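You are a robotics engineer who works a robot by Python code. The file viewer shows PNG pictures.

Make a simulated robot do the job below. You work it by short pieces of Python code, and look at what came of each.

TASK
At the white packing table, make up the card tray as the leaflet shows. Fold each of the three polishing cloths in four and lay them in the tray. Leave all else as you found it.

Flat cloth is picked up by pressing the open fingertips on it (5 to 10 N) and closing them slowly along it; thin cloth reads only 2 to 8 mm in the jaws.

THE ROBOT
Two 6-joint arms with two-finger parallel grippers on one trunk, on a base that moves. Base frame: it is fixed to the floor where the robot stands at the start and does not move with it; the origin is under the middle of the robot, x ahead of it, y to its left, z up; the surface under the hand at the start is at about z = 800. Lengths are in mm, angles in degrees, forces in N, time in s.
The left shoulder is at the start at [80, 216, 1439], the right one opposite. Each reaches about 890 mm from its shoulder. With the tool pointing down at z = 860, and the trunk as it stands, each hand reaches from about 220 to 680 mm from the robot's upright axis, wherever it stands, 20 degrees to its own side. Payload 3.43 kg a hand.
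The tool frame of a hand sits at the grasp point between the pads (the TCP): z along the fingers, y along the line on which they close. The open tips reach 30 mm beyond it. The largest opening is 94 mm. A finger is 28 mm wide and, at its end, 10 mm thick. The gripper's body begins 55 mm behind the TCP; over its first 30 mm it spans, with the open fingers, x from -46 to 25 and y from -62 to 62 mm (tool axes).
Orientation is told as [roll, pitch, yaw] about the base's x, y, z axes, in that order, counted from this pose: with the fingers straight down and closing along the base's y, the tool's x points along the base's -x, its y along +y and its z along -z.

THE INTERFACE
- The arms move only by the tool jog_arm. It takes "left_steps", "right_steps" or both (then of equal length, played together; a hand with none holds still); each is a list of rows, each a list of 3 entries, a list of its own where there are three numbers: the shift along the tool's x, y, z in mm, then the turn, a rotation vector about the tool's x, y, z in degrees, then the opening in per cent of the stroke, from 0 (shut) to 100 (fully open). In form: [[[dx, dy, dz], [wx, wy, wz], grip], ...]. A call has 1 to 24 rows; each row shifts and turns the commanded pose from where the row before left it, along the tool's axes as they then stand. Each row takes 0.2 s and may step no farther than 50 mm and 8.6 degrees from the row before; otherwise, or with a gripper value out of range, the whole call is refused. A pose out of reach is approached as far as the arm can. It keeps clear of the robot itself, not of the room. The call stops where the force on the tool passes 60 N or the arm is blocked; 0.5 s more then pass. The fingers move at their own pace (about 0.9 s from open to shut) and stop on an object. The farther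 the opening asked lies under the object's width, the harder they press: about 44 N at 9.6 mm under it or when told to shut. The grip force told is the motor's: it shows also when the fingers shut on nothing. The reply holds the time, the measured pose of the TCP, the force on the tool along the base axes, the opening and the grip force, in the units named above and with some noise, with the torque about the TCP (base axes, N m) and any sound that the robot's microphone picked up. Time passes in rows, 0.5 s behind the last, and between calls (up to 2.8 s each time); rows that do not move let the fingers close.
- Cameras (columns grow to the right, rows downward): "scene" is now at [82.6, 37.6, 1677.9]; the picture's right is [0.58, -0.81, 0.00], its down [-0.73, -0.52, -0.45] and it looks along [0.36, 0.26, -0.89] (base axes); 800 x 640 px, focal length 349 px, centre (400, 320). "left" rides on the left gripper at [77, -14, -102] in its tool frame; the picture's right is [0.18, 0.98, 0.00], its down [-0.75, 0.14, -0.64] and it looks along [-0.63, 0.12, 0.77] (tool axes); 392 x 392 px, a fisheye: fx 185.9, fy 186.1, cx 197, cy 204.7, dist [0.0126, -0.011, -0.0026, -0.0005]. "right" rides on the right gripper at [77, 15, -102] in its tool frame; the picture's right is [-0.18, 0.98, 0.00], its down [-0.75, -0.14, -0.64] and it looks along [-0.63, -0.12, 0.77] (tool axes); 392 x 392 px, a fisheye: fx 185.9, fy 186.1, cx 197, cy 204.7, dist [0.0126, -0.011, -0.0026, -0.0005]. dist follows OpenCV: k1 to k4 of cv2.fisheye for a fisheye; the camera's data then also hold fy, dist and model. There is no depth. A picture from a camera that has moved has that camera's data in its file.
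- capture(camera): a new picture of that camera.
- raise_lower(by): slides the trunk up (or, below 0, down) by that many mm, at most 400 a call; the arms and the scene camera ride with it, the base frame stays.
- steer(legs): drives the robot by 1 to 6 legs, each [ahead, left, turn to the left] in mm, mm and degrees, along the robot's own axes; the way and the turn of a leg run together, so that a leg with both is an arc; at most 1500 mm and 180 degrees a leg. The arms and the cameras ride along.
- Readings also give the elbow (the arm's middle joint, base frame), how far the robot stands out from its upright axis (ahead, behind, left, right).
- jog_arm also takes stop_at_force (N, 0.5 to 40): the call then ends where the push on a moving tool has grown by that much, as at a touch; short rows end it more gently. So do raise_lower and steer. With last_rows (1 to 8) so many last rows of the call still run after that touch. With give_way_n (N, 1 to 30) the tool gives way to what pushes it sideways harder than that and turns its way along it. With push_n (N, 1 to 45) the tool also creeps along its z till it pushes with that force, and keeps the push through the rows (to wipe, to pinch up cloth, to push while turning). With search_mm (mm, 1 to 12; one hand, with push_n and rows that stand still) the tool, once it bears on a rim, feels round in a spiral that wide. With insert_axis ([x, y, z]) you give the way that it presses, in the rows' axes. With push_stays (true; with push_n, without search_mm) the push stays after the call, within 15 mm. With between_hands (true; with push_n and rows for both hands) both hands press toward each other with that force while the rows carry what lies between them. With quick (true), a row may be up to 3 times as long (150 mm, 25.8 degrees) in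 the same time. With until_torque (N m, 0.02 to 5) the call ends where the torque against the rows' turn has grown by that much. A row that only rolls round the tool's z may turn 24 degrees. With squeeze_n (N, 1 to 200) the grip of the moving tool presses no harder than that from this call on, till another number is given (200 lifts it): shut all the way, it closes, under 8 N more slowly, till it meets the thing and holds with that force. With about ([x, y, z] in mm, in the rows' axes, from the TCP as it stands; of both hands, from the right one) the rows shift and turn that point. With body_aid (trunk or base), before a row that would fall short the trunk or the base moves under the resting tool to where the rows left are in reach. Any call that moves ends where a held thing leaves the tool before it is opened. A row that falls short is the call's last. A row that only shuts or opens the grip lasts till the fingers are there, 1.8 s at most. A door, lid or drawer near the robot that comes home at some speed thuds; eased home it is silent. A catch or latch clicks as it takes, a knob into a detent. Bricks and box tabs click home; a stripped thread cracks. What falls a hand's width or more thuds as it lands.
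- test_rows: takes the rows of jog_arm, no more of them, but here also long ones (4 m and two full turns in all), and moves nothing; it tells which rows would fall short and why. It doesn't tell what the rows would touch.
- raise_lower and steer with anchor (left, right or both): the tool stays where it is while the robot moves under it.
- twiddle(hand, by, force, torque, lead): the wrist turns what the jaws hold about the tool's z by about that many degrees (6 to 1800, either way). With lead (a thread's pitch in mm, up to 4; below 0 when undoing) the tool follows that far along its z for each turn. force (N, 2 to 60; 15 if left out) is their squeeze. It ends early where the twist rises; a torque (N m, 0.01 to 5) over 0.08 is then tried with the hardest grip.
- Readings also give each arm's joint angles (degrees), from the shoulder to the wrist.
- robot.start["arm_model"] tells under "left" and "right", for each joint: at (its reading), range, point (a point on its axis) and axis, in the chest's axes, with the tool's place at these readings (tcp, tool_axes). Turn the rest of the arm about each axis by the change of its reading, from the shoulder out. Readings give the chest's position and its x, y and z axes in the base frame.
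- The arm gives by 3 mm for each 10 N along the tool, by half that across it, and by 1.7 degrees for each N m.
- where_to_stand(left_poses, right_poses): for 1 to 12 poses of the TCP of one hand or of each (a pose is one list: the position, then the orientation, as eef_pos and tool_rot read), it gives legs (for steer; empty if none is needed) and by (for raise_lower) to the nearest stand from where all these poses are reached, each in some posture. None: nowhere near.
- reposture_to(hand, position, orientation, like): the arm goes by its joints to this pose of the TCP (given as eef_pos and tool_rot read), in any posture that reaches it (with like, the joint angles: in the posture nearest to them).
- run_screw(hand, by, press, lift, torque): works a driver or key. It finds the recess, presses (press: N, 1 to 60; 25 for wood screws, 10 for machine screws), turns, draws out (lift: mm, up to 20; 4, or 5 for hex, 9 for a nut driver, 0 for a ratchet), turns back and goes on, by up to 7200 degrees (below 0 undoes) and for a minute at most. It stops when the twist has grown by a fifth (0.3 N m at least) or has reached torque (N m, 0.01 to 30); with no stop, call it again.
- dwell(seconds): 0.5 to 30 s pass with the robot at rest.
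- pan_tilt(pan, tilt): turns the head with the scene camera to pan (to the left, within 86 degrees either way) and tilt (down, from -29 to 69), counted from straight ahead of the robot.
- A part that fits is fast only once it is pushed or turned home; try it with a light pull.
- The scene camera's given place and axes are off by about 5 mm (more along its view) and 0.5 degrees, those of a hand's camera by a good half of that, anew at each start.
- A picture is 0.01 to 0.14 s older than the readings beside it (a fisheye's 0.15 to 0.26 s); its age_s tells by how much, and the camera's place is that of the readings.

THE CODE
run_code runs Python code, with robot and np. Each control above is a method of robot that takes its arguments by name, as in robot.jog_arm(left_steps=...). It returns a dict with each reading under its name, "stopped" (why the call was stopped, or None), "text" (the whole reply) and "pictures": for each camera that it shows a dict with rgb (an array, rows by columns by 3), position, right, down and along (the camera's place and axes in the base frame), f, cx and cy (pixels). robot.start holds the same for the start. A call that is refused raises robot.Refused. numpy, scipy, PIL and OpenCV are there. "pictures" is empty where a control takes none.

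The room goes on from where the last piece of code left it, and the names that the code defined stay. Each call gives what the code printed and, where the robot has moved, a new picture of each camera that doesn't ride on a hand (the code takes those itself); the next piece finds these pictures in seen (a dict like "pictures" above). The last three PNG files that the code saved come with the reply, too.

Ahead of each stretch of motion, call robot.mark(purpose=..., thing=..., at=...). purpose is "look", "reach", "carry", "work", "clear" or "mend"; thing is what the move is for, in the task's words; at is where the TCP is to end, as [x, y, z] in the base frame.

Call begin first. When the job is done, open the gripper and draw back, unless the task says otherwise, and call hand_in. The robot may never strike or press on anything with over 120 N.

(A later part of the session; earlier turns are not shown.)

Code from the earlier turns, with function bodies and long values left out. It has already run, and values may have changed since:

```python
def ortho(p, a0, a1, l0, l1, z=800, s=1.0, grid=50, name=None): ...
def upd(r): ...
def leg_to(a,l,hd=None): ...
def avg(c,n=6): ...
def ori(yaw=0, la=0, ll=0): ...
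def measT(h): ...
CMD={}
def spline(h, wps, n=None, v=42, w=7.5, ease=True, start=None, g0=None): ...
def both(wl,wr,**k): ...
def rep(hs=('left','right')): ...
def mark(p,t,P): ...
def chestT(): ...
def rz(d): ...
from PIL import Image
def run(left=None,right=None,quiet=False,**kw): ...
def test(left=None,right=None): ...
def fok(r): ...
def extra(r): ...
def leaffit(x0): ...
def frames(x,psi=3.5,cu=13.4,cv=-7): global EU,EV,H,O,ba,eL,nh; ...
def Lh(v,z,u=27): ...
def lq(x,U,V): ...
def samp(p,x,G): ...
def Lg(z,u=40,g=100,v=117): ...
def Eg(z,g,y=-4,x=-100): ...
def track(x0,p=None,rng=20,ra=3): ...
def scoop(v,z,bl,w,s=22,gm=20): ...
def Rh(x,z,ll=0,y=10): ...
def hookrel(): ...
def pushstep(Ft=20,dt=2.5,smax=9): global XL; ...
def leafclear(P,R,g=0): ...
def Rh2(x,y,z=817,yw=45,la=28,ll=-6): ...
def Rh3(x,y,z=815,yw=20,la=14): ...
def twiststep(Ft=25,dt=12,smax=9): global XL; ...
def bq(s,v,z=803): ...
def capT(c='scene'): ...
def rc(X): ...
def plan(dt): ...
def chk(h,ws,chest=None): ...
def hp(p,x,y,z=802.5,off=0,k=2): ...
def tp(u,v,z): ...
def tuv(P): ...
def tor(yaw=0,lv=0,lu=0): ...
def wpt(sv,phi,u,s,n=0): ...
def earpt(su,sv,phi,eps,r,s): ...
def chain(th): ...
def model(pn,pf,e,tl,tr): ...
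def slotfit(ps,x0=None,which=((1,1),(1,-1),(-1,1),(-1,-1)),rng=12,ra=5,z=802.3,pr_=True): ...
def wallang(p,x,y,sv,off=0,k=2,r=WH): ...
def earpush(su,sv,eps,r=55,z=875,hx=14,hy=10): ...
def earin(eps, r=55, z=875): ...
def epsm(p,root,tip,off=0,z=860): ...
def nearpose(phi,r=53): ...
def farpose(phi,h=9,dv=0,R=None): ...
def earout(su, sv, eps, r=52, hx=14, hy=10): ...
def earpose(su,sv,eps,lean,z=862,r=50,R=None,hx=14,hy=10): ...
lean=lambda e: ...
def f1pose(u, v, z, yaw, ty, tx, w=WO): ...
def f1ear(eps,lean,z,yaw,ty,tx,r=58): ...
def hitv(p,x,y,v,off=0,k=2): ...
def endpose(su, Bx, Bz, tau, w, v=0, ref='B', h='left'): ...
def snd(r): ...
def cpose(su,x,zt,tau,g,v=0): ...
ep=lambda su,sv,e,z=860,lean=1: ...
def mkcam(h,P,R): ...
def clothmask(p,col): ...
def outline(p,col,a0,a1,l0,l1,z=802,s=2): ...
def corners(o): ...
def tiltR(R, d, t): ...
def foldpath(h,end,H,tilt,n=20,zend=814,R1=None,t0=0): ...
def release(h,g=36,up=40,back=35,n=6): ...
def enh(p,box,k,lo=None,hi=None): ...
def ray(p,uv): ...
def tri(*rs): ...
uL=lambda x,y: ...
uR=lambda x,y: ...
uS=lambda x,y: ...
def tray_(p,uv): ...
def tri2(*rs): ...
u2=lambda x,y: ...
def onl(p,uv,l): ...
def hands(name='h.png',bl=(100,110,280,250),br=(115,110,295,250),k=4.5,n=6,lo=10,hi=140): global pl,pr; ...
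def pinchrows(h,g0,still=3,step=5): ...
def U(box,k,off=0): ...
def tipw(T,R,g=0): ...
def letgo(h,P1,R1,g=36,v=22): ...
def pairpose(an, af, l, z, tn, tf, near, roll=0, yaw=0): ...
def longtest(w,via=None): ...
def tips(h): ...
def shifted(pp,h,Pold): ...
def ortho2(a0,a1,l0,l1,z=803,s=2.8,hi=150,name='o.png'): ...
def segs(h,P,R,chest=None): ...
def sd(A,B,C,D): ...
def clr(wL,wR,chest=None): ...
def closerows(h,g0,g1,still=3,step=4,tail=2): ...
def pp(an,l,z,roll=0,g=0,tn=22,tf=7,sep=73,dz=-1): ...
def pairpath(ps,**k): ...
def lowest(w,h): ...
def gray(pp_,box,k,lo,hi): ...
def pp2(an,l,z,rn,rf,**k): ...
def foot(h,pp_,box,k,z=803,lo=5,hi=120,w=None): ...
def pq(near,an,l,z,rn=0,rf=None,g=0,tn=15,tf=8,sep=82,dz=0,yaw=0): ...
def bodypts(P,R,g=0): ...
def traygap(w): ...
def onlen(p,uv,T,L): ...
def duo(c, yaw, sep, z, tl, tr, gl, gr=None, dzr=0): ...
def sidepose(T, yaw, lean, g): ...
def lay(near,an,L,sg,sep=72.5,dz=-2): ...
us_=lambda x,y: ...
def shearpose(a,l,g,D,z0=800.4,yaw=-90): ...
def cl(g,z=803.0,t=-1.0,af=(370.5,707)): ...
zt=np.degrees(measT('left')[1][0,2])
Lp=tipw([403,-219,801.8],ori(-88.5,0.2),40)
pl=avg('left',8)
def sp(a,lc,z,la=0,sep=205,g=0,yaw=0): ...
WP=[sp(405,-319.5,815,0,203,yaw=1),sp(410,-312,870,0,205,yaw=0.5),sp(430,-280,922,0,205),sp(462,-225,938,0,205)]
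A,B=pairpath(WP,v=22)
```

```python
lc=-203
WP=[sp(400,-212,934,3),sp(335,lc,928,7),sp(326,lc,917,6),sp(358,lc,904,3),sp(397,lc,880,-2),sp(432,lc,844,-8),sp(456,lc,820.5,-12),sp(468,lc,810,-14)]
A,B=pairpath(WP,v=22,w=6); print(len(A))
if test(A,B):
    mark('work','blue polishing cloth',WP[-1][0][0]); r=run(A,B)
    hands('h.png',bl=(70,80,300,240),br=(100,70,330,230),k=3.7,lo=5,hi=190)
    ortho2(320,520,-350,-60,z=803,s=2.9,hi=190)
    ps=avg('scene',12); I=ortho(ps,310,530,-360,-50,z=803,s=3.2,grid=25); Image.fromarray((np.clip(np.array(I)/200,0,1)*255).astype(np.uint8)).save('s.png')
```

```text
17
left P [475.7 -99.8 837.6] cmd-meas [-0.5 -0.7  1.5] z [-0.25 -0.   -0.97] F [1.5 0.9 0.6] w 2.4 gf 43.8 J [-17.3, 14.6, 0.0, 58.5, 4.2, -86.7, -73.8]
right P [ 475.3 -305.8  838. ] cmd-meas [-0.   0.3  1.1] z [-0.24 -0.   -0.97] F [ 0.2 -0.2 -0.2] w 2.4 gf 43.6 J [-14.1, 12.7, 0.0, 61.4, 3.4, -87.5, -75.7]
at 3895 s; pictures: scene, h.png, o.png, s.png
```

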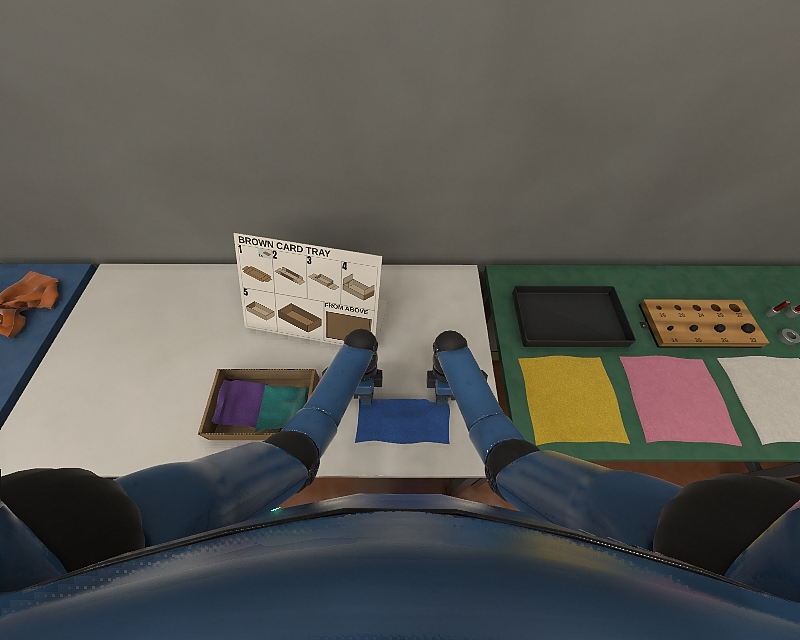

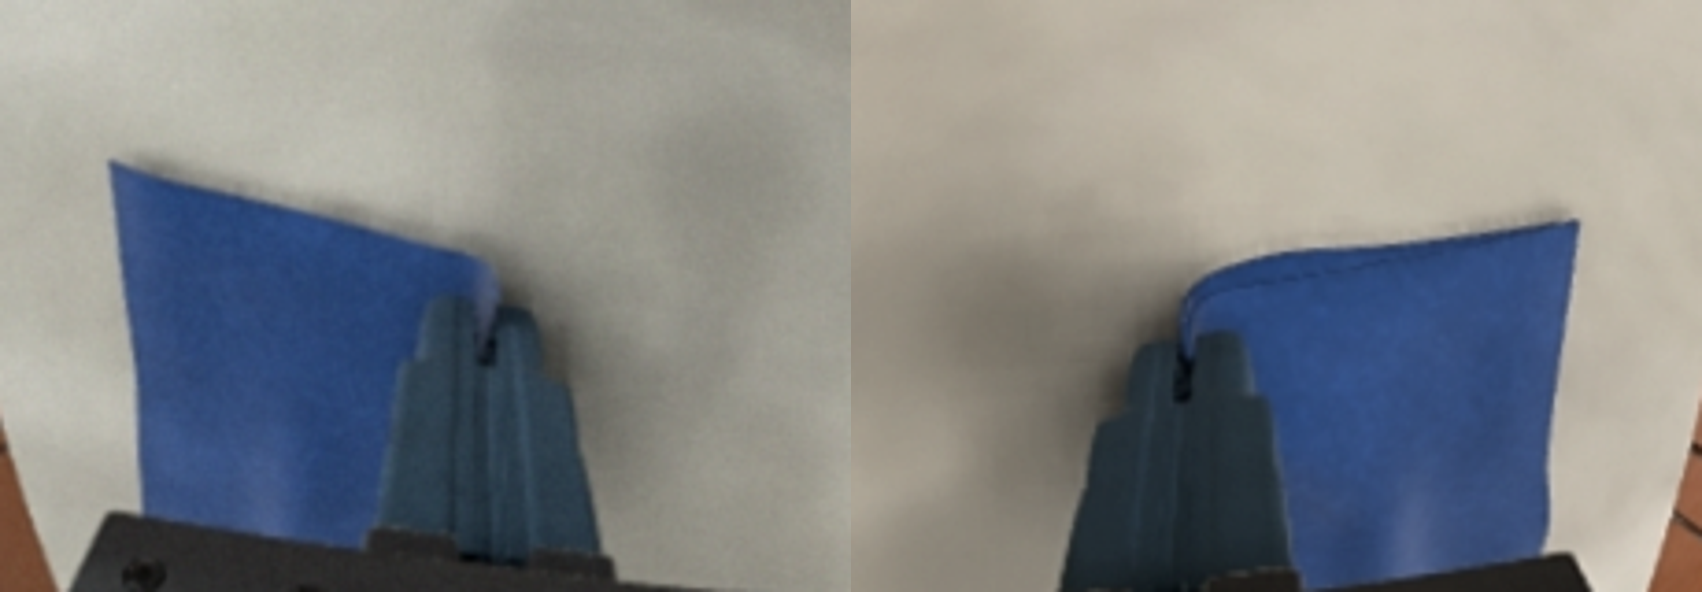

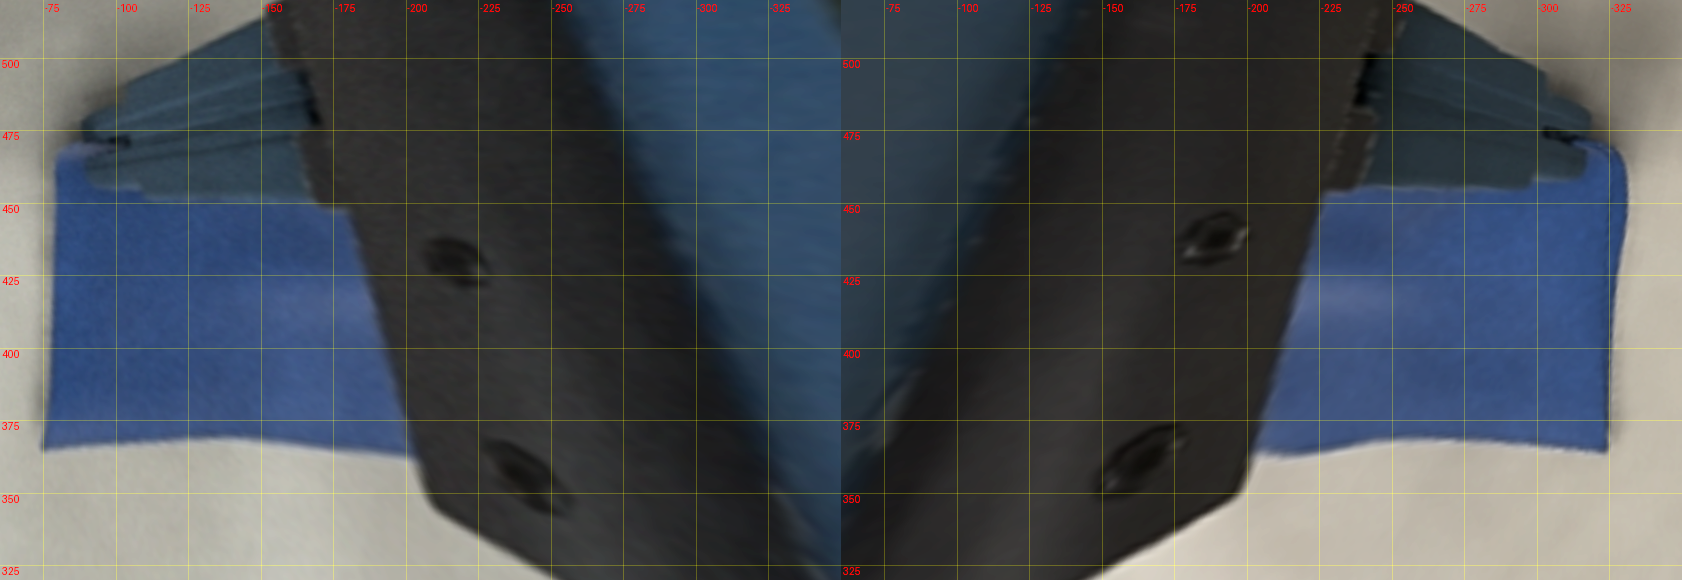

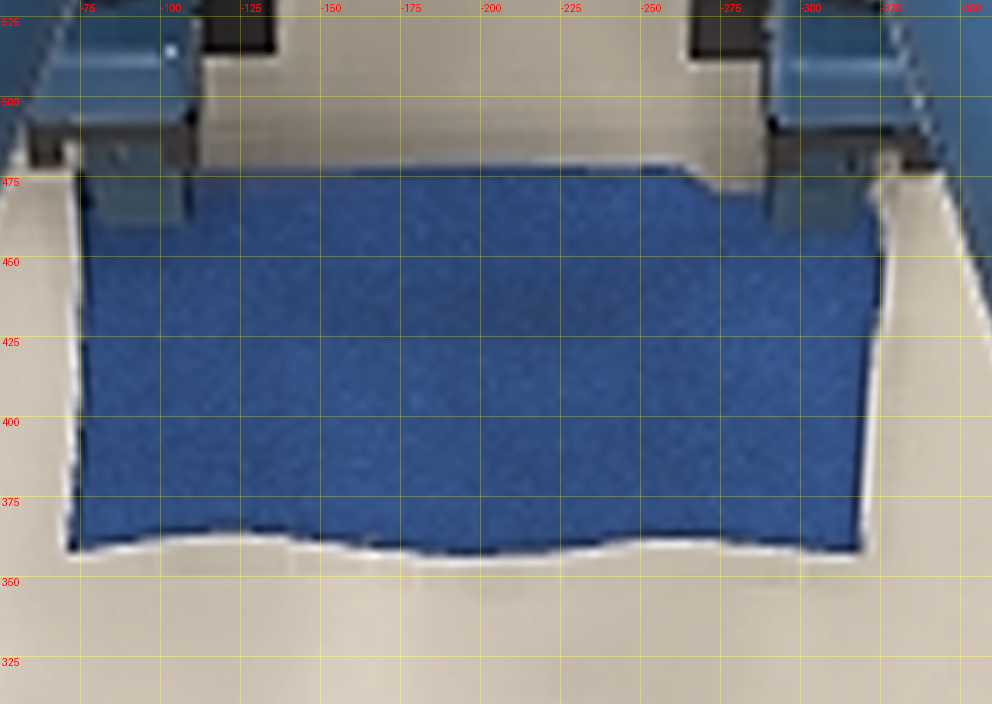

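```python
F=pq('right',388,-199,848,g=72,tn=17,tf=5,sep=77)
WP=[duo((452,-201),-112,188,862,3,3,45),duo((432,-200),-148,126,860,4,11,66)]
ws={}
for i,h in enumerate(('left','right')):
    w,e=letgo(h,F[i][0],F[i][1])
    w=[(P+[0.45*(P[2]-CMD[h][0][2]),0,0],R,g) for P,R,g in w]
    ws[h]=(w,[WP[0][i],WP[1][i],F[i]])
n=max(len(spline(h,ws[h][1],start=ws[h][0][-1][:2],g0=26,v=32,w=8)) for h in ws)
W=[ws[h][0]+spline(h,ws[h][1],n=n,start=ws[h][0][-1][:2],g0=26,v=32,w=8) for h in('left','right')]
print(n,[clr(x,y)[[0,1,2,8]] for x,y in list(zip(*W))[5::3]],clr(*F))
if test(*W):
    mark('reach','blue polishing cloth',F[1][0]); r=run(*W)
    pl=avg('left',8); pr=avg('right',8)
    A=foot('left',pl,(60,60,330,260),3,hi=190); B=foot('right',pr,(70,60,340,260),3,hi=190)
    I=Image.new('RGB',(A.width*2,A.height)); I.paste(A,(0,0)); I.paste(B,(A.width,0)); I.save('h.png')
    ortho2(330,520,-350,-50,hi=190)
```

```text
14 [array([207., 207., 207.,   0.]), array([212., 212., 212.,   0.]), array([186., 197., 186.,   0.]), array([146., 182., 146.,   0.]), array([104., 167., 104.,   0.])] [  97.  165.   97.  -87.  -73. -149.   50.   94.    0.]
left P [ 467.1 -197.8  876.1] cmd-meas [ 0.5 -1.2  1.8] z [-0.09 -0.   -1.  ] F [0.7 2.2 1.2] w 67.5 gf 0.1 J [-31.7, 12.4, 0.0, 69.9, 2.7, -86.8, -149.0]
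right P [ 378.7 -198.4  875.2] cmd-meas [ 0.5 -0.6  1.5] z [ 0.3  -0.   -0.95] F [-0.3 -1.4 -1.1] w 67.2 gf 0.0 J [-47.4, -10.1, 0.0, 93.9, -13.5, -72.6, 50.8]
at 3900 s; pictures: scene, h.png, o.png
```

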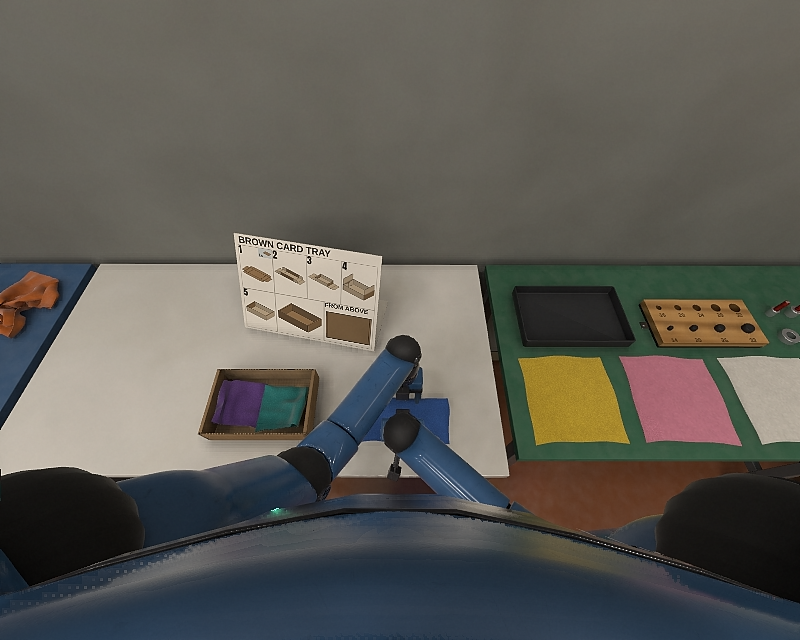

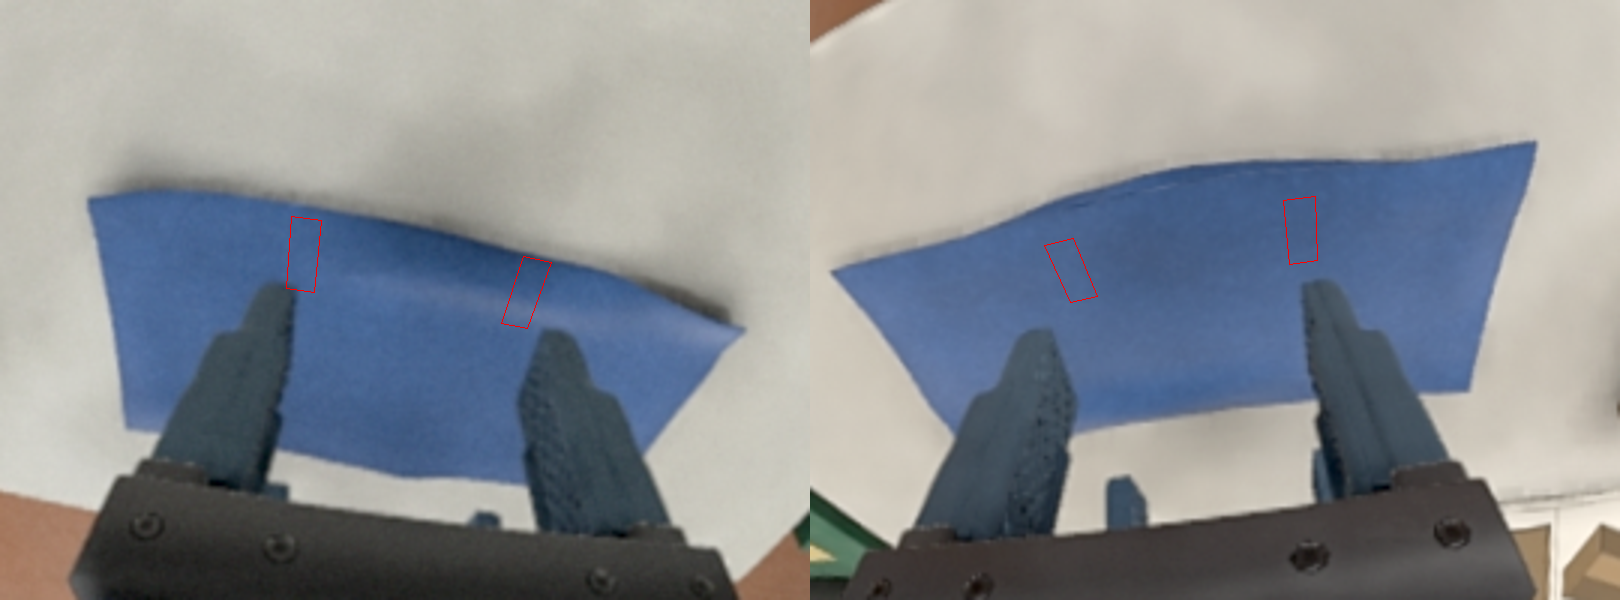

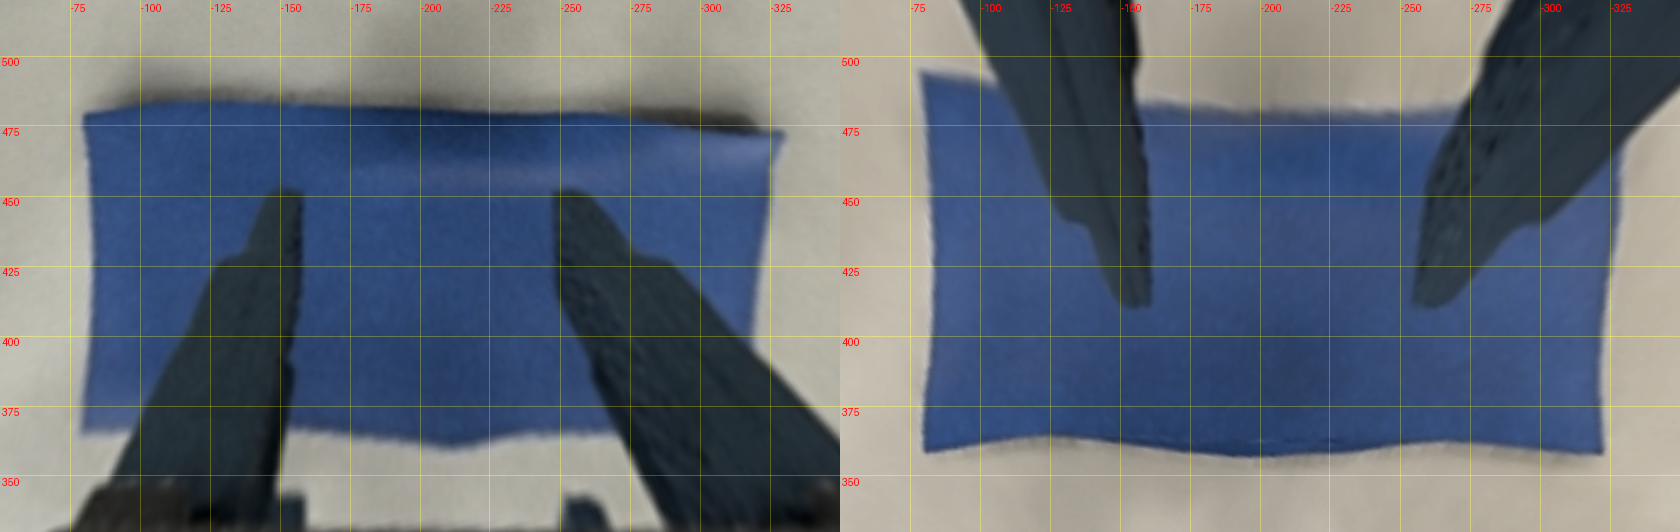

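```python
F=pq('right',386,-199,807,g=72,tn=17,tf=4,sep=80,dz=-2.5,yaw=-2)
M=pq('right',387,-199,828,g=72,tn=17,tf=5,sep=79,dz=-1,yaw=-1)
A,B=both([M[0],F[0]],[M[1],F[1]],v=14)
if test(A,B):
    mark('reach','blue polishing cloth',F[1][0]); r=run(A,B)
    mark('work','blue polishing cloth',F[1][0]); r=run(closerows('left',72,32),closerows('right',72,32),push_n=10)
    pl=avg('left',8); pr=avg('right',8)
    A=gray(pl,(150,115,245,200),9,5,170); B=gray(pr,(150,105,245,190),9,5,170)
    I=Image.new('RGB',(A.width*2,A.height)); I.paste(A,(0,0)); I.paste(B,(A.width,0)); I.save('h.png')
    ortho2(330,520,-350,-50,hi=190)
```

```text
left P [ 467.6 -201.3  833.4] cmd-meas [ 0.5 -0.6  1. ] z [-0.08  0.   -1.  ] F [1.6 1.5 0.1] w 67.5 gf 0.0 J [-32.3, 15.3, 0.0, 57.8, 2.2, -76.9, -150.5]
right P [ 377.5 -198.8  835.5] cmd-meas [-0.3  0.1  0.2] z [ 0.3  -0.01 -0.95] F [-1.  -1.9  3.7] w 67.2 gf 0.1 J [-47.8, -8.1, 0.0, 84.6, -14.6, -66.0, 55.0]
left P [ 468.  -201.4  832.5] cmd-meas [-0.2 -0.2 -3. ] z [-0.07 -0.   -1.  ] F [ 0.6  1.4 10.1] w 29.0 gf 1.8 J [-32.3, 15.3, 0.0, 57.6, 2.2, -76.2, -150.6]
right P [ 378.4 -197.4  835.1] cmd-meas [ 0.4  0.4 -2.9] z [ 0.3  -0.01 -0.95] F [-0.1 -2.5 10. ] w 30.1 gf 0.5 J [-47.7, -7.7, 0.0, 84.1, -14.5, -65.9, 54.8]
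at 3915 s; pictures: scene, h.png, o.png
```

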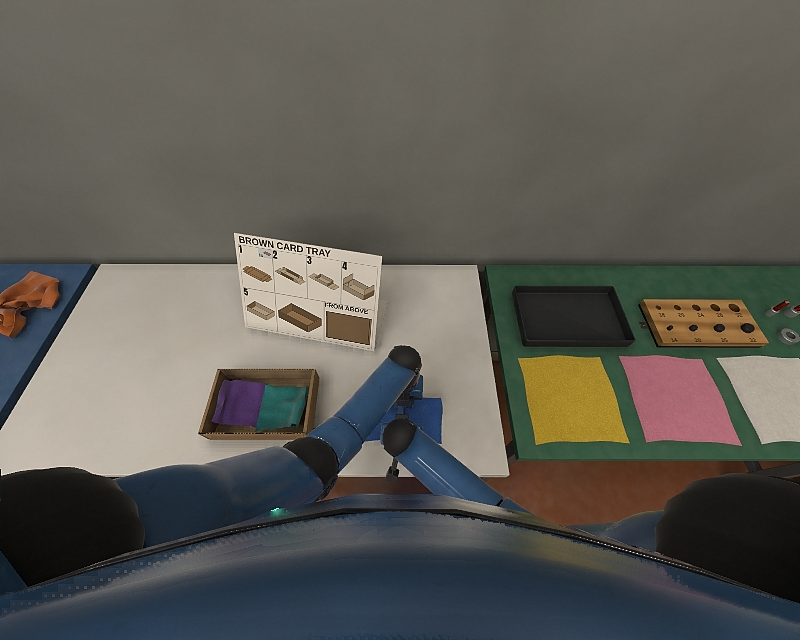

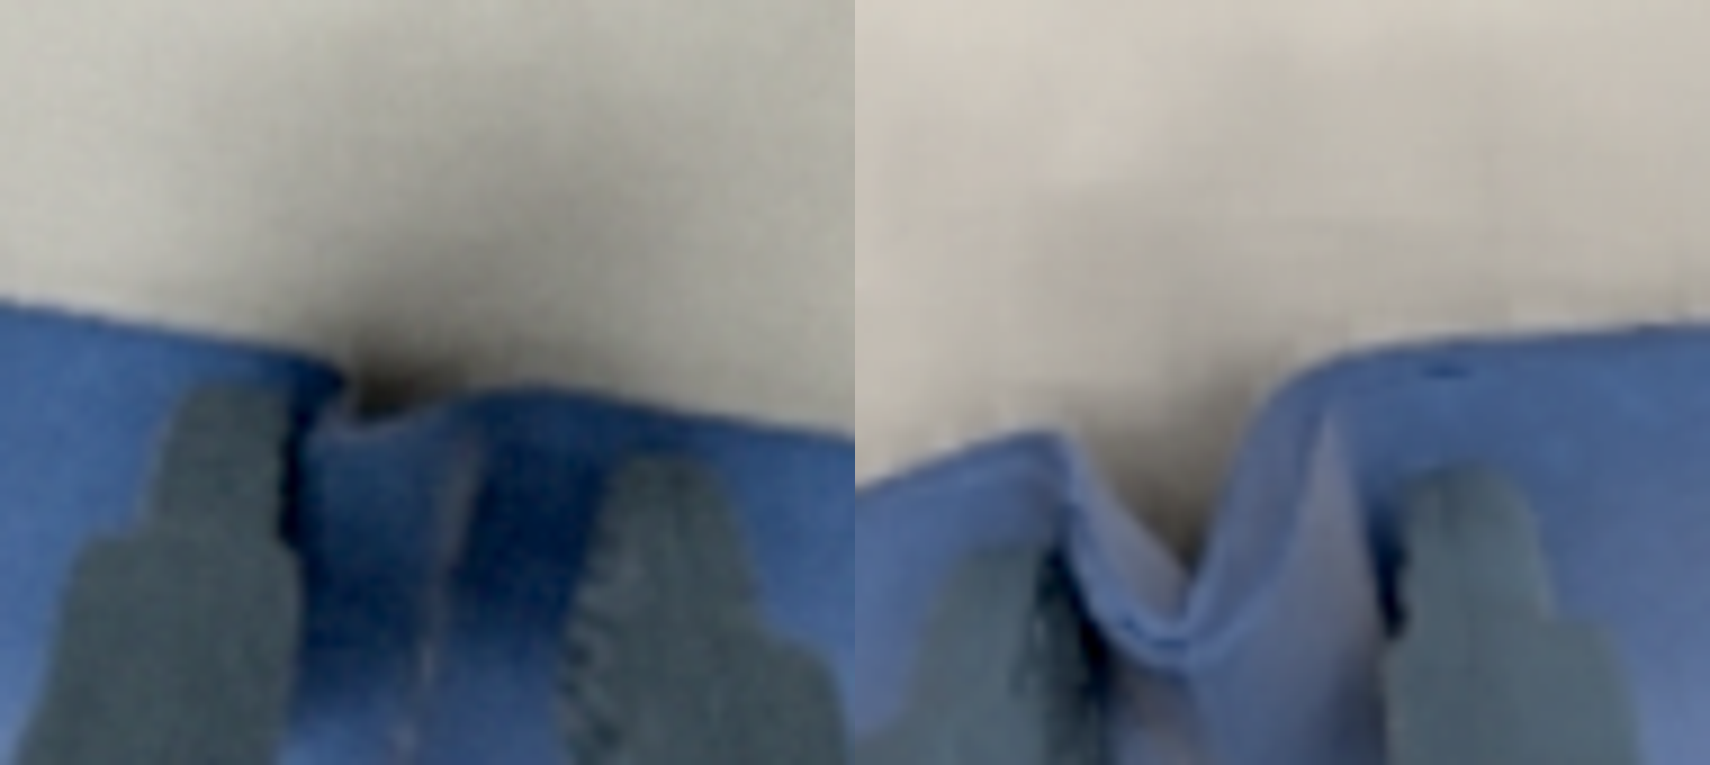

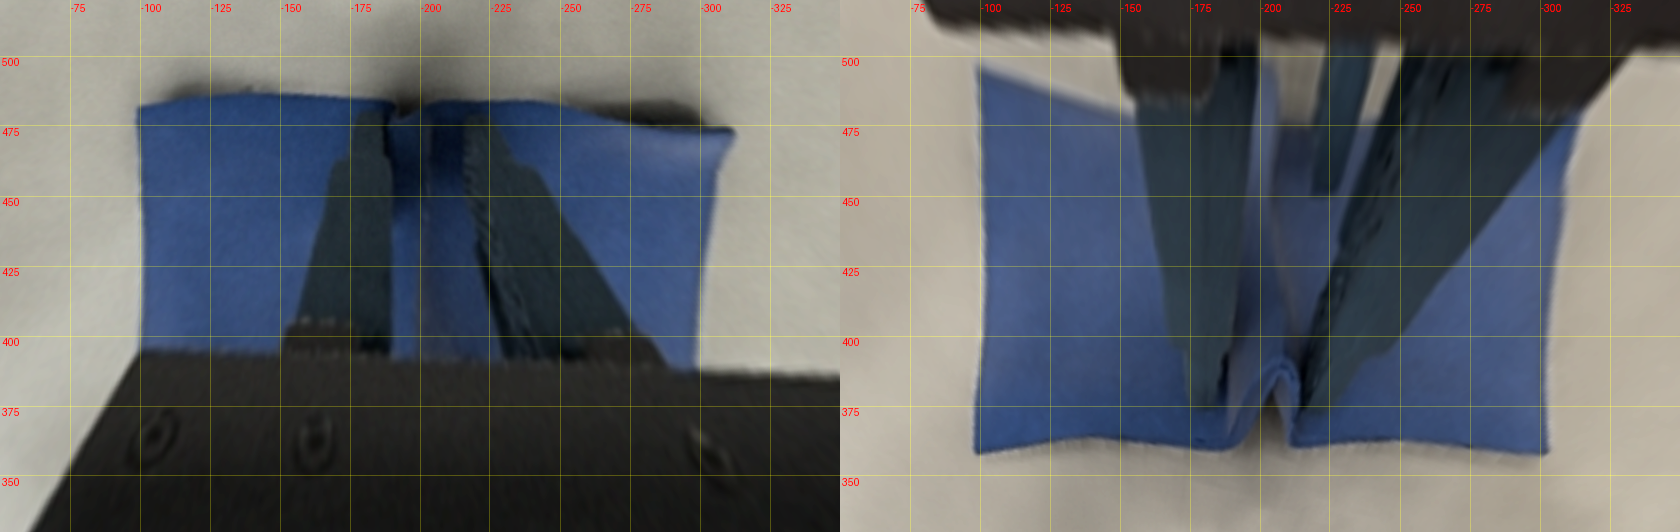

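```python
r=run(closerows('left',32,0,still=1,tail=4),closerows('right',32,0,still=1,tail=4),push_n=11)
pl=avg('left',8); pr=avg('right',8)
A=gray(pl,(150,115,245,200),9,5,170); B=gray(pr,(150,105,245,190),9,5,170)
I=Image.new('RGB',(A.width*2,A.height)); I.paste(A,(0,0)); I.paste(B,(A.width,0)); I.save('h.png')
ortho2(330,520,-350,-50,hi=190); print(tips('left'),tips('right'))
```

```text
left P [ 466.8 -201.5  832.7] cmd-meas [ 0.1 -0.3 -2.9] z [-0.07 -0.   -1.  ] F [-1.5  2.1  9.8] w 3.1 gf 43.6 J [-32.3, 15.2, 0.0, 57.7, 2.3, -76.5, -150.7]
right P [ 379.4 -197.5  835.1] cmd-meas [ 0.3  0.1 -3.2] z [ 0.3  -0.01 -0.96] F [ 0.9 -1.  11.3] w 6.6 gf 28.9 J [-47.3, -7.7, 0.0, 84.2, -14.1, -65.7, 54.4]
[ 464.73575386 -201.8883755   799.85982551] [ 388.58905081 -197.6165809   803.2379829 ]
at 3919 s; pictures: scene, h.png, o.png
```

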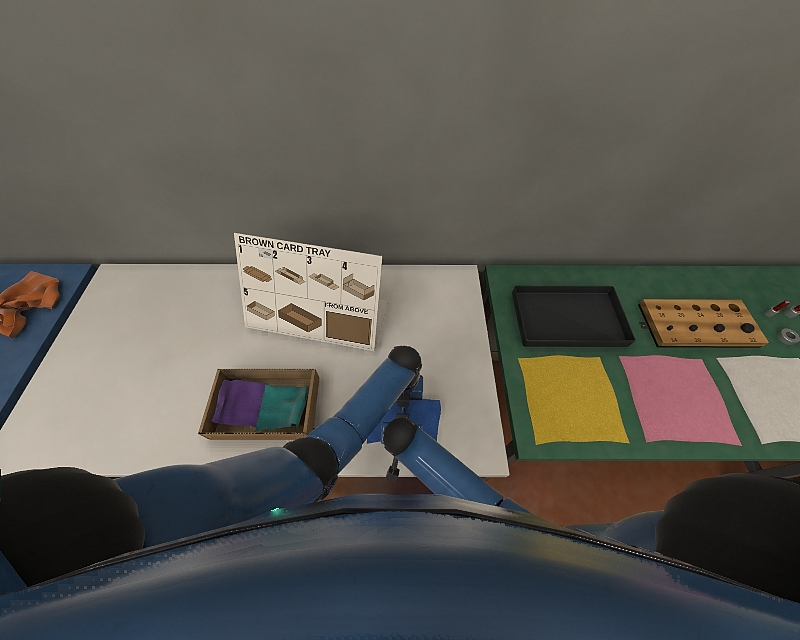

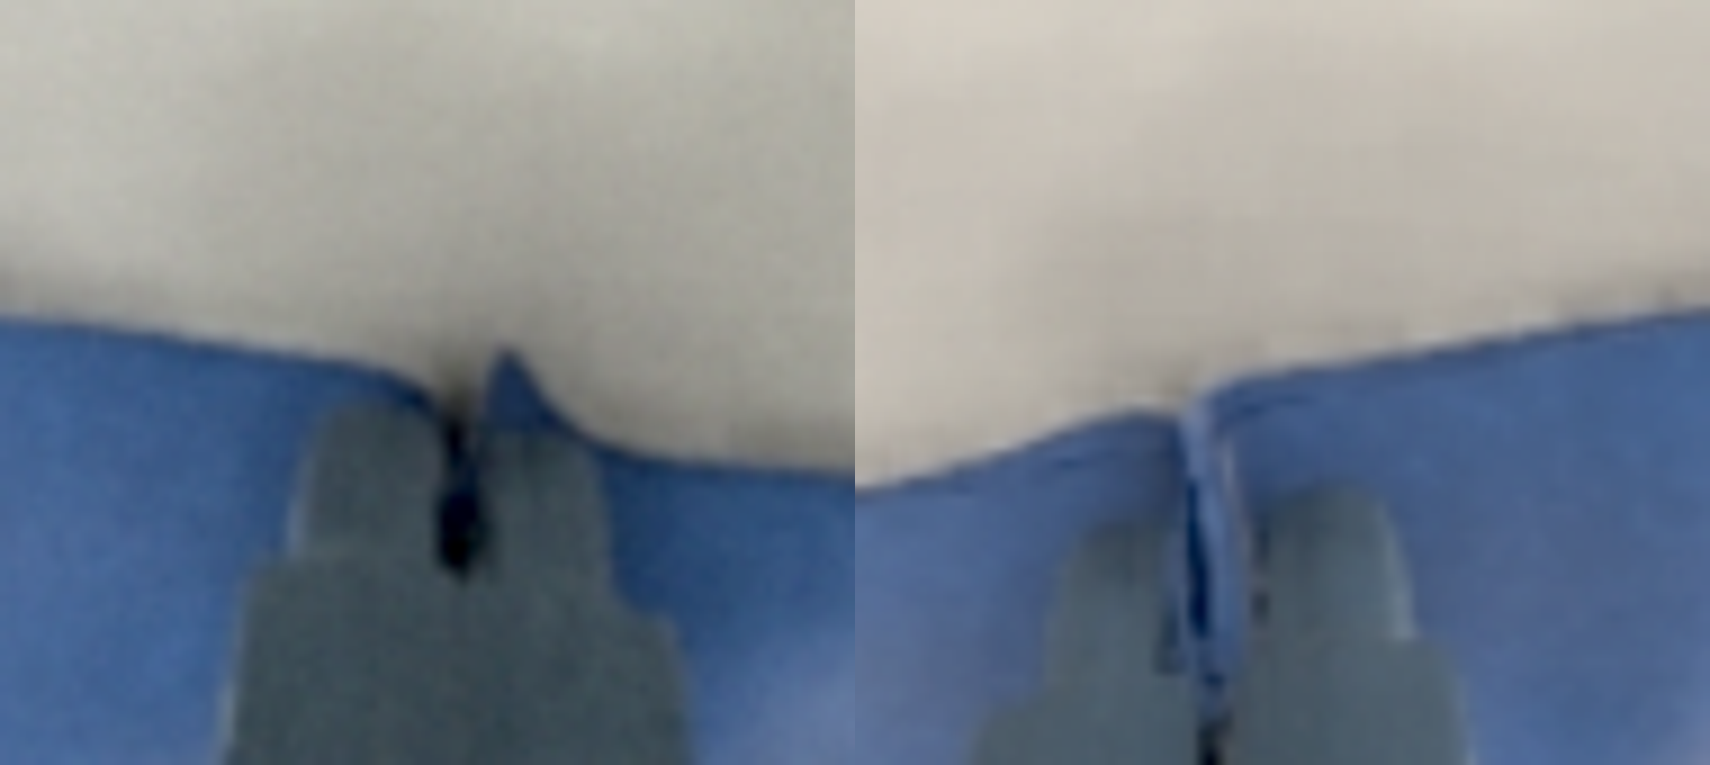

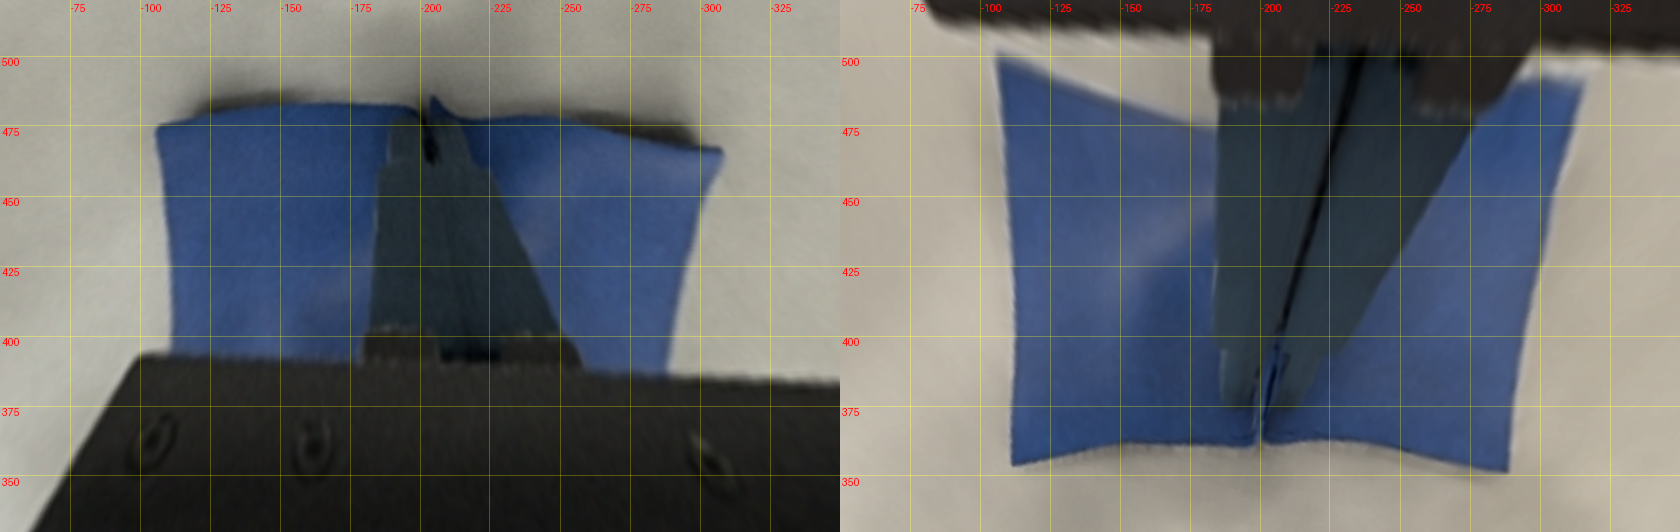

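```python
K=[pq('right',388.5,-198,813,tn=17.5,tf=4,sep=76.5,dz=-3,yaw=-2.5),pq('right',393,-199,865,tn=19,tf=5,sep=76.5,dz=-2.5,yaw=-2),pq('right',403,-201,930,tn=21.5,tf=7,sep=76.5,dz=-2,yaw=-0.5),pq('right',412,-203,984,tn=22.5,tf=7,sep=76.5,dz=-2)]
print([clr(*k)[[0,1,2,3,8]] for k in K])
A,B=pairpath(K,v=18)
if test(A,B):
    mark('work','blue polishing cloth',K[-1][1][0]); r=run(A,B)
    hands('h.png',bl=(90,60,310,240),br=(90,60,310,240),k=3.8,lo=5,hi=190)
```

```text
[array([101., 163., 101., -78.,   0.]), array([ 94., 172.,  94., -89.,   0.]), array([  96.,  188.,   96., -102.,    0.]), array([  97.,  192.,   93., -111.,    0.])]
left P [ 492.7 -202.6 1011.1] cmd-meas [-0.5 -0.4  0.7] z [-0.13  0.   -0.99] F [-1.9  1.8  0. ] w 3.1 gf 44.4 J [-30.1, 16.6, 0.0, 88.4, 3.9, -111.4, -149.0]
right P [ 400.7 -204.  1009.1] cmd-meas [-0.2  1.   2.6] z [ 0.38 -0.   -0.93] F [ 2.2 -2.  -1.5] w 6.3 gf 29.2 J [-45.9, -10.6, 0.0, 117.4, -16.0, -91.2, 44.1]
at 3923 s; pictures: scene, h.png
```

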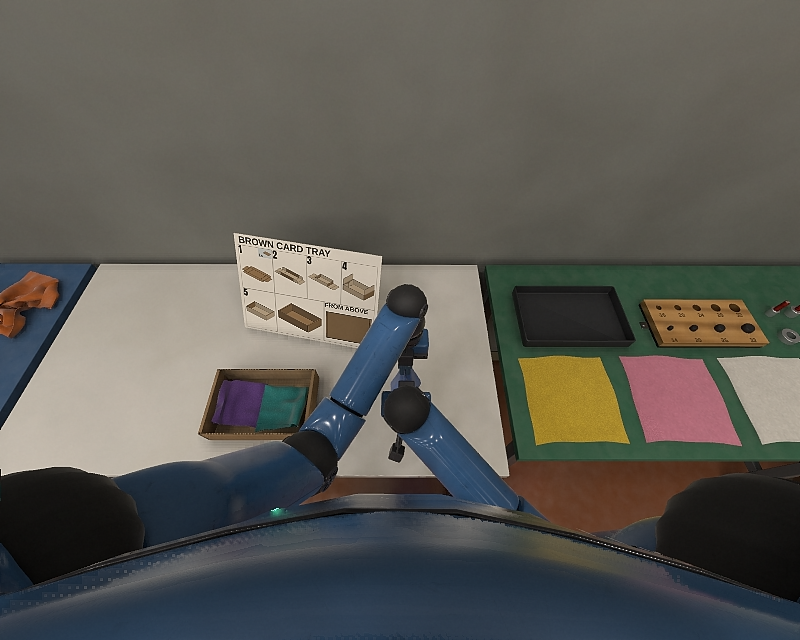

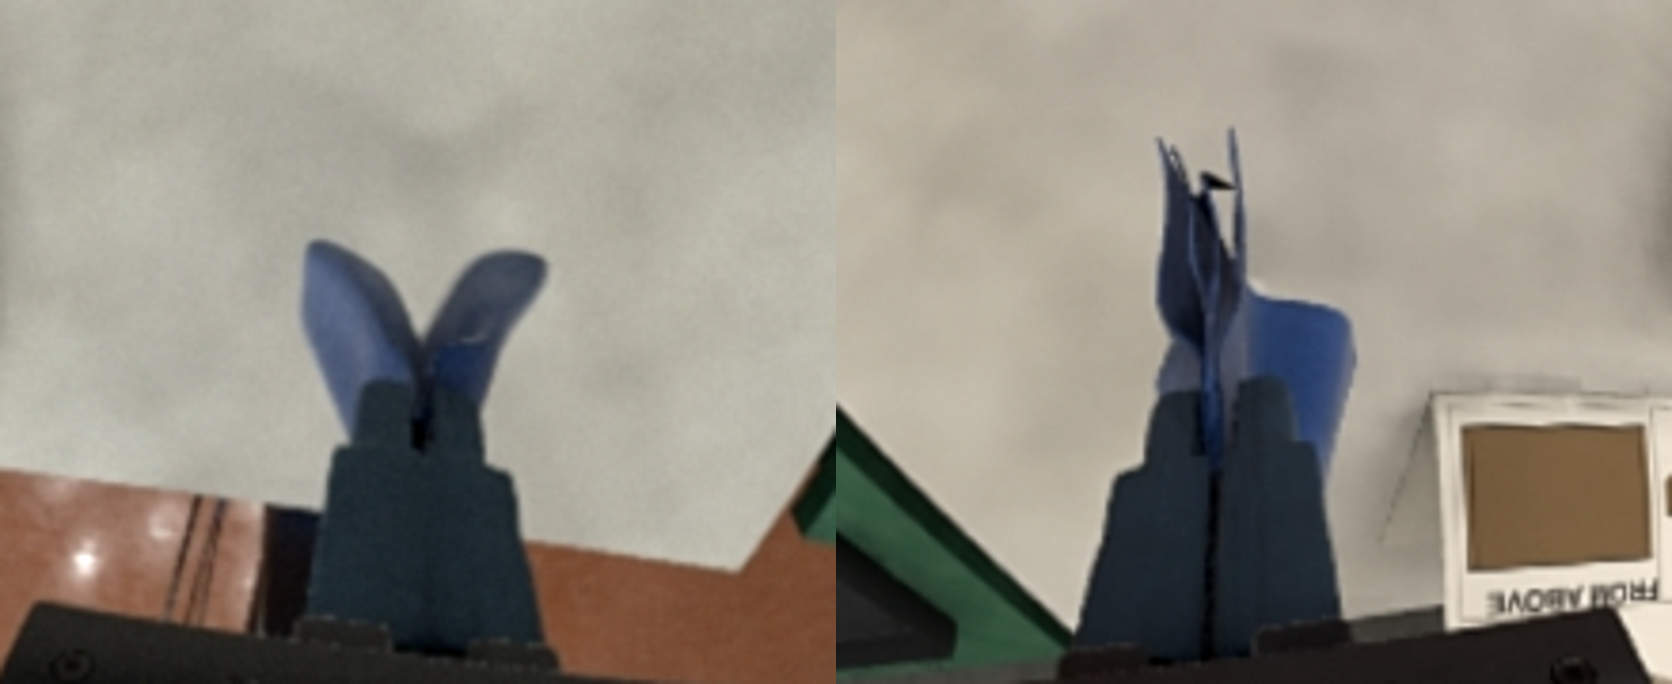

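```python
ul=U((90,60,310,240),3.8); ur=U((90,60,310,240),3.8,836)
TF=tips('left')+[13,0,0]; TN=tips('right')+[-25,0,-5]
print(tips('left'),tips('right'))
print('tubes',onlen(pl,ul(316,243),TF,98),onlen(pl,ul(545,262),TF,98))
print('corners',onlen(pr,ur(1159,138),TN,88),onlen(pr,ur(1172,148),TN,88),onlen(pr,ur(1208,178),TN,85),onlen(pr,ur(1232,128),TN,88))
mark('carry','blue polishing cloth',CMD['right'][0]+[0,380,0])
r=upd(robot.steer(legs=[leg_to(44,186)])); print(r['stopped'],extra(r))
for h in('left','right'): CMD[h]=measT(h)
rep(); print(chestT()[0],tips('left'),tips('right'))
hands('h.png',bl=(40,10,360,240),br=(40,10,360,240),k=2.7,lo=5,hi=170)
ortho2(320,570,20,340,z=864,s=2.6,hi=170)
```

```text
[ 488.5 -203.   982. ] [ 412. -203.  984.]
tubes [ 491. -169.  890.] [ 500. -242.  892.]
corners [ 384. -217.  892.] [ 389. -214.  892.] [ 399. -206.  895.] [ 386. -197.  891.]
None []
left P [ 496.4  170.9 1010.4] cmd-meas [0. 0. 0.] z [-0.13  0.   -0.99] F [-1.1  1.3  0.7] w 3.1 gf 43.5 J [-30.0, 16.6, 0.0, 88.2, 3.9, -111.2, -149.1]
right P [ 404.3  170.9 1009. ] cmd-meas [0. 0. 0.] z [ 0.38 -0.01 -0.93] F [ 2.3 -2.7 -1.8] w 6.3 gf 29.5 J [-45.9, -10.5, 0.0, 117.4, -16.1, -91.2, 44.1]
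[  48.9006902   187.17564611 1505.3       ] [492.54136027 170.9398555  980.64986513] [415.67073023 170.54811182 981.22405168]
at 3927 s; pictures: scene, h.png, o.png
```

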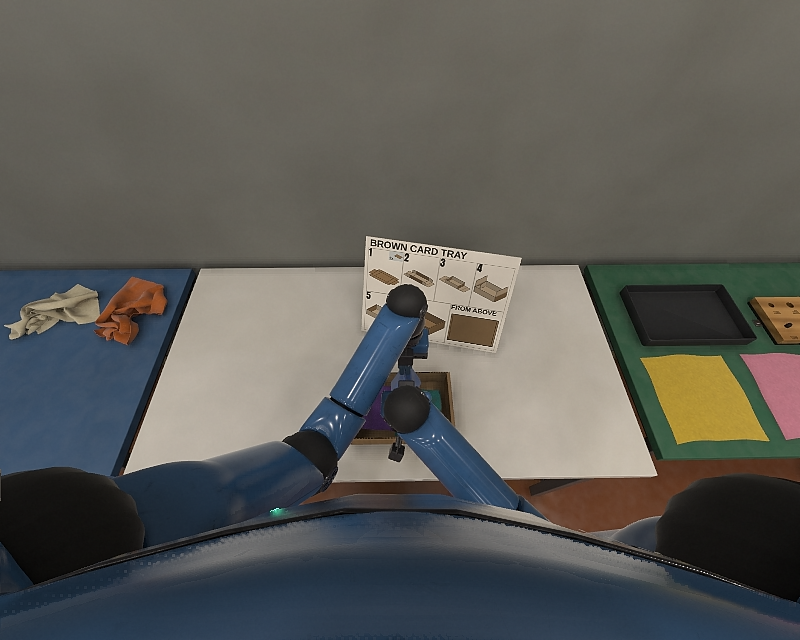

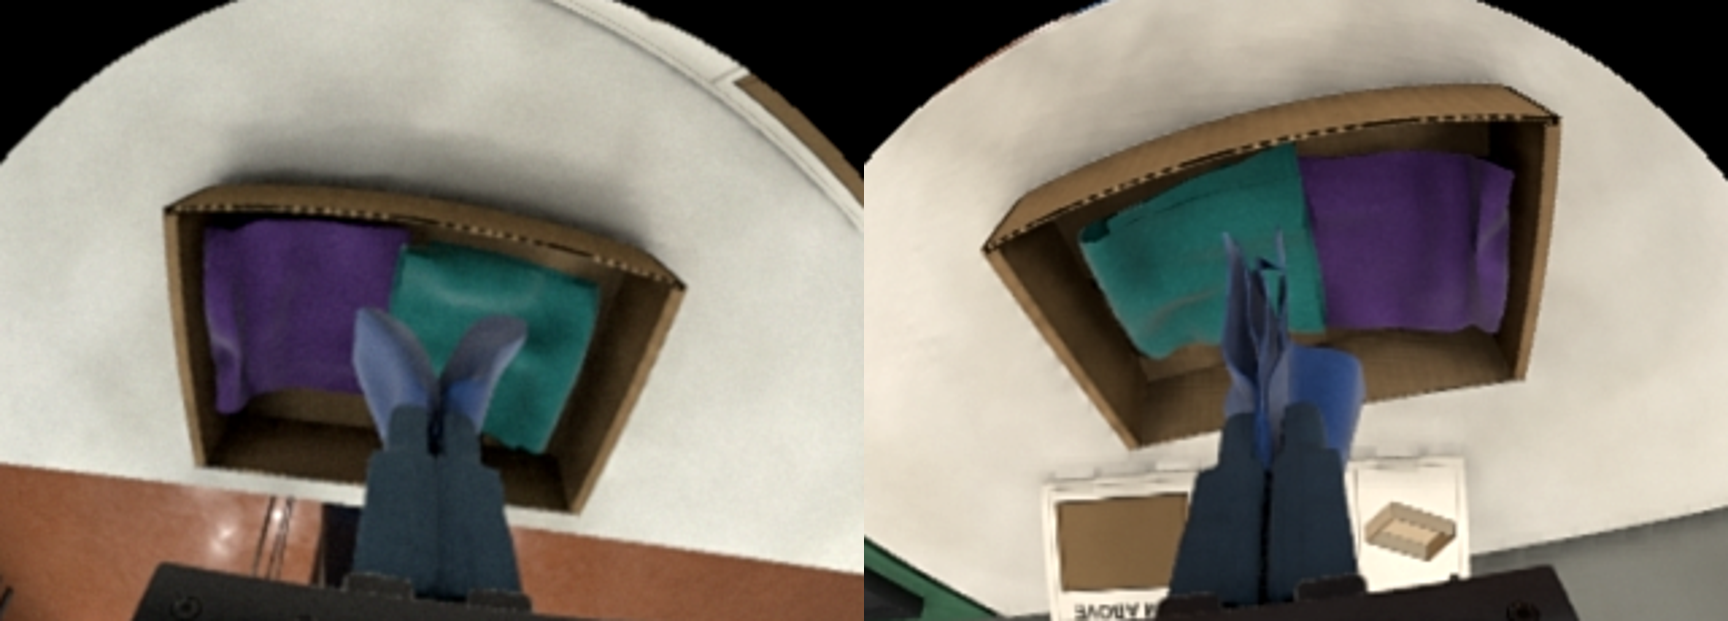

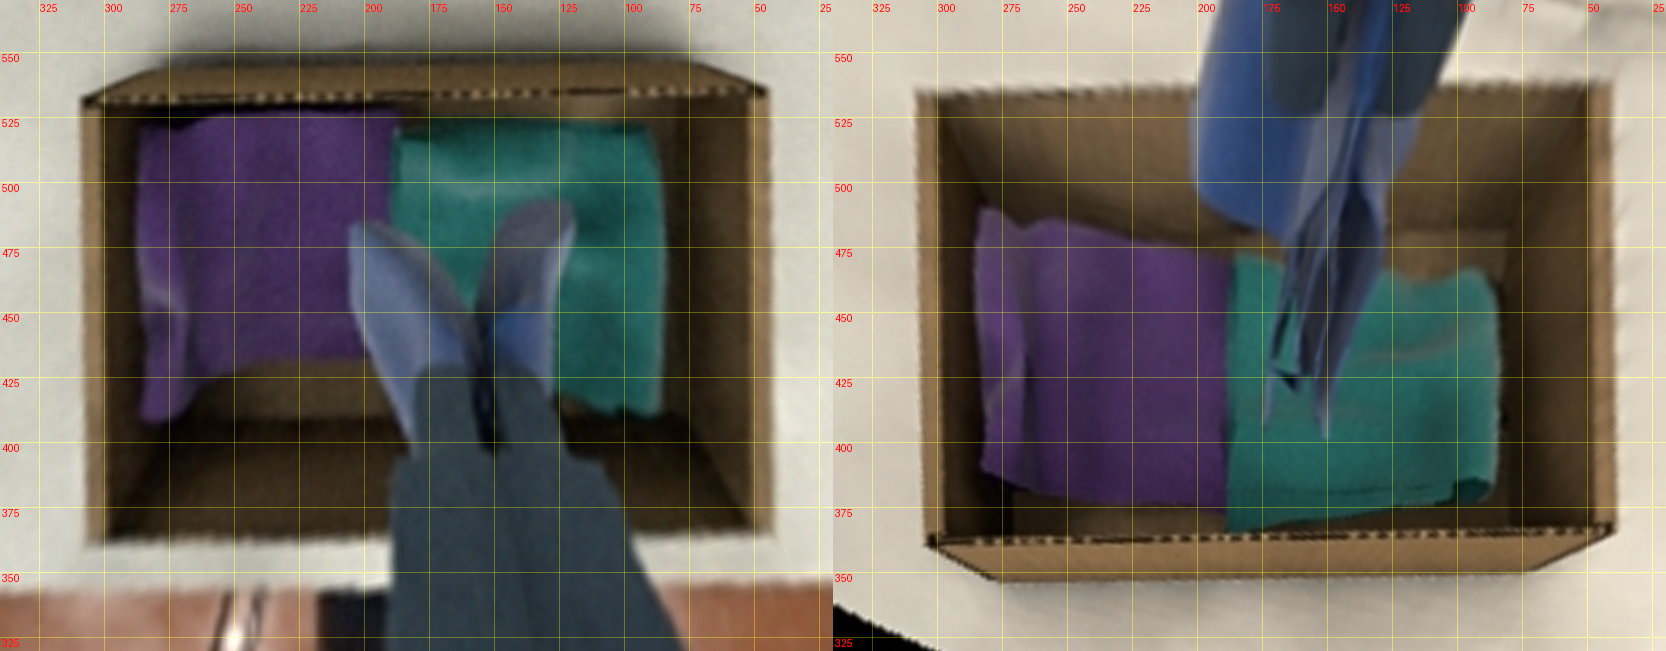

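```python
L1=[(198,974,14,15,22,7,-1),(220,956,30,33,21.5,7,1),(230,938,44,48,21,6,3)]
WP=[pq('right',411,l,z,rn,rf,tn=tn,tf=tf,sep=76.5,dz=dz) for l,z,rn,rf,tn,tf,dz in L1]
for w in WP: print(clr(*w),traygap(w[0]),traygap(w[1]))
A,B=pairpath(WP,v=20,w=6)
if test(A,B):
    mark('carry','blue polishing cloth',WP[-1][1][0]); r=run(A,B)
    hands('h.png',bl=(110,70,310,240),br=(90,60,290,230),k=4.2,lo=5,hi=150)
```

```text
[ 103.  190.   94. -115.  -78. -148.   44.  118.    0.] 109.1 108.0
[ 108.  188.   99. -116.  -61. -145.   39.  114.    1.] 91.4 89.3
[ 122.  183.  115. -113.  -49. -138.   23.  106.    0.] 75.1 71.9
left P [491.6 202.  961.5] cmd-meas [-0.9  5.8 -0.5] z [-0.11  0.71 -0.7 ] F [0.6 2.7 1.1] w 3.1 gf 43.8 J [-41.4, 29.7, 0.0, 48.0, -29.6, -112.9, -138.5]
right P [400.7 209.  958. ] cmd-meas [-0.4  1.6  0.1] z [ 0.36  0.65 -0.67] F [ 0.7 -2.5 -0.6] w 6.6 gf 29.3 J [-28.8, -19.8, 0.0, 106.3, 32.2, -48.3, 23.4]
at 3930 s; pictures: scene, h.png
```

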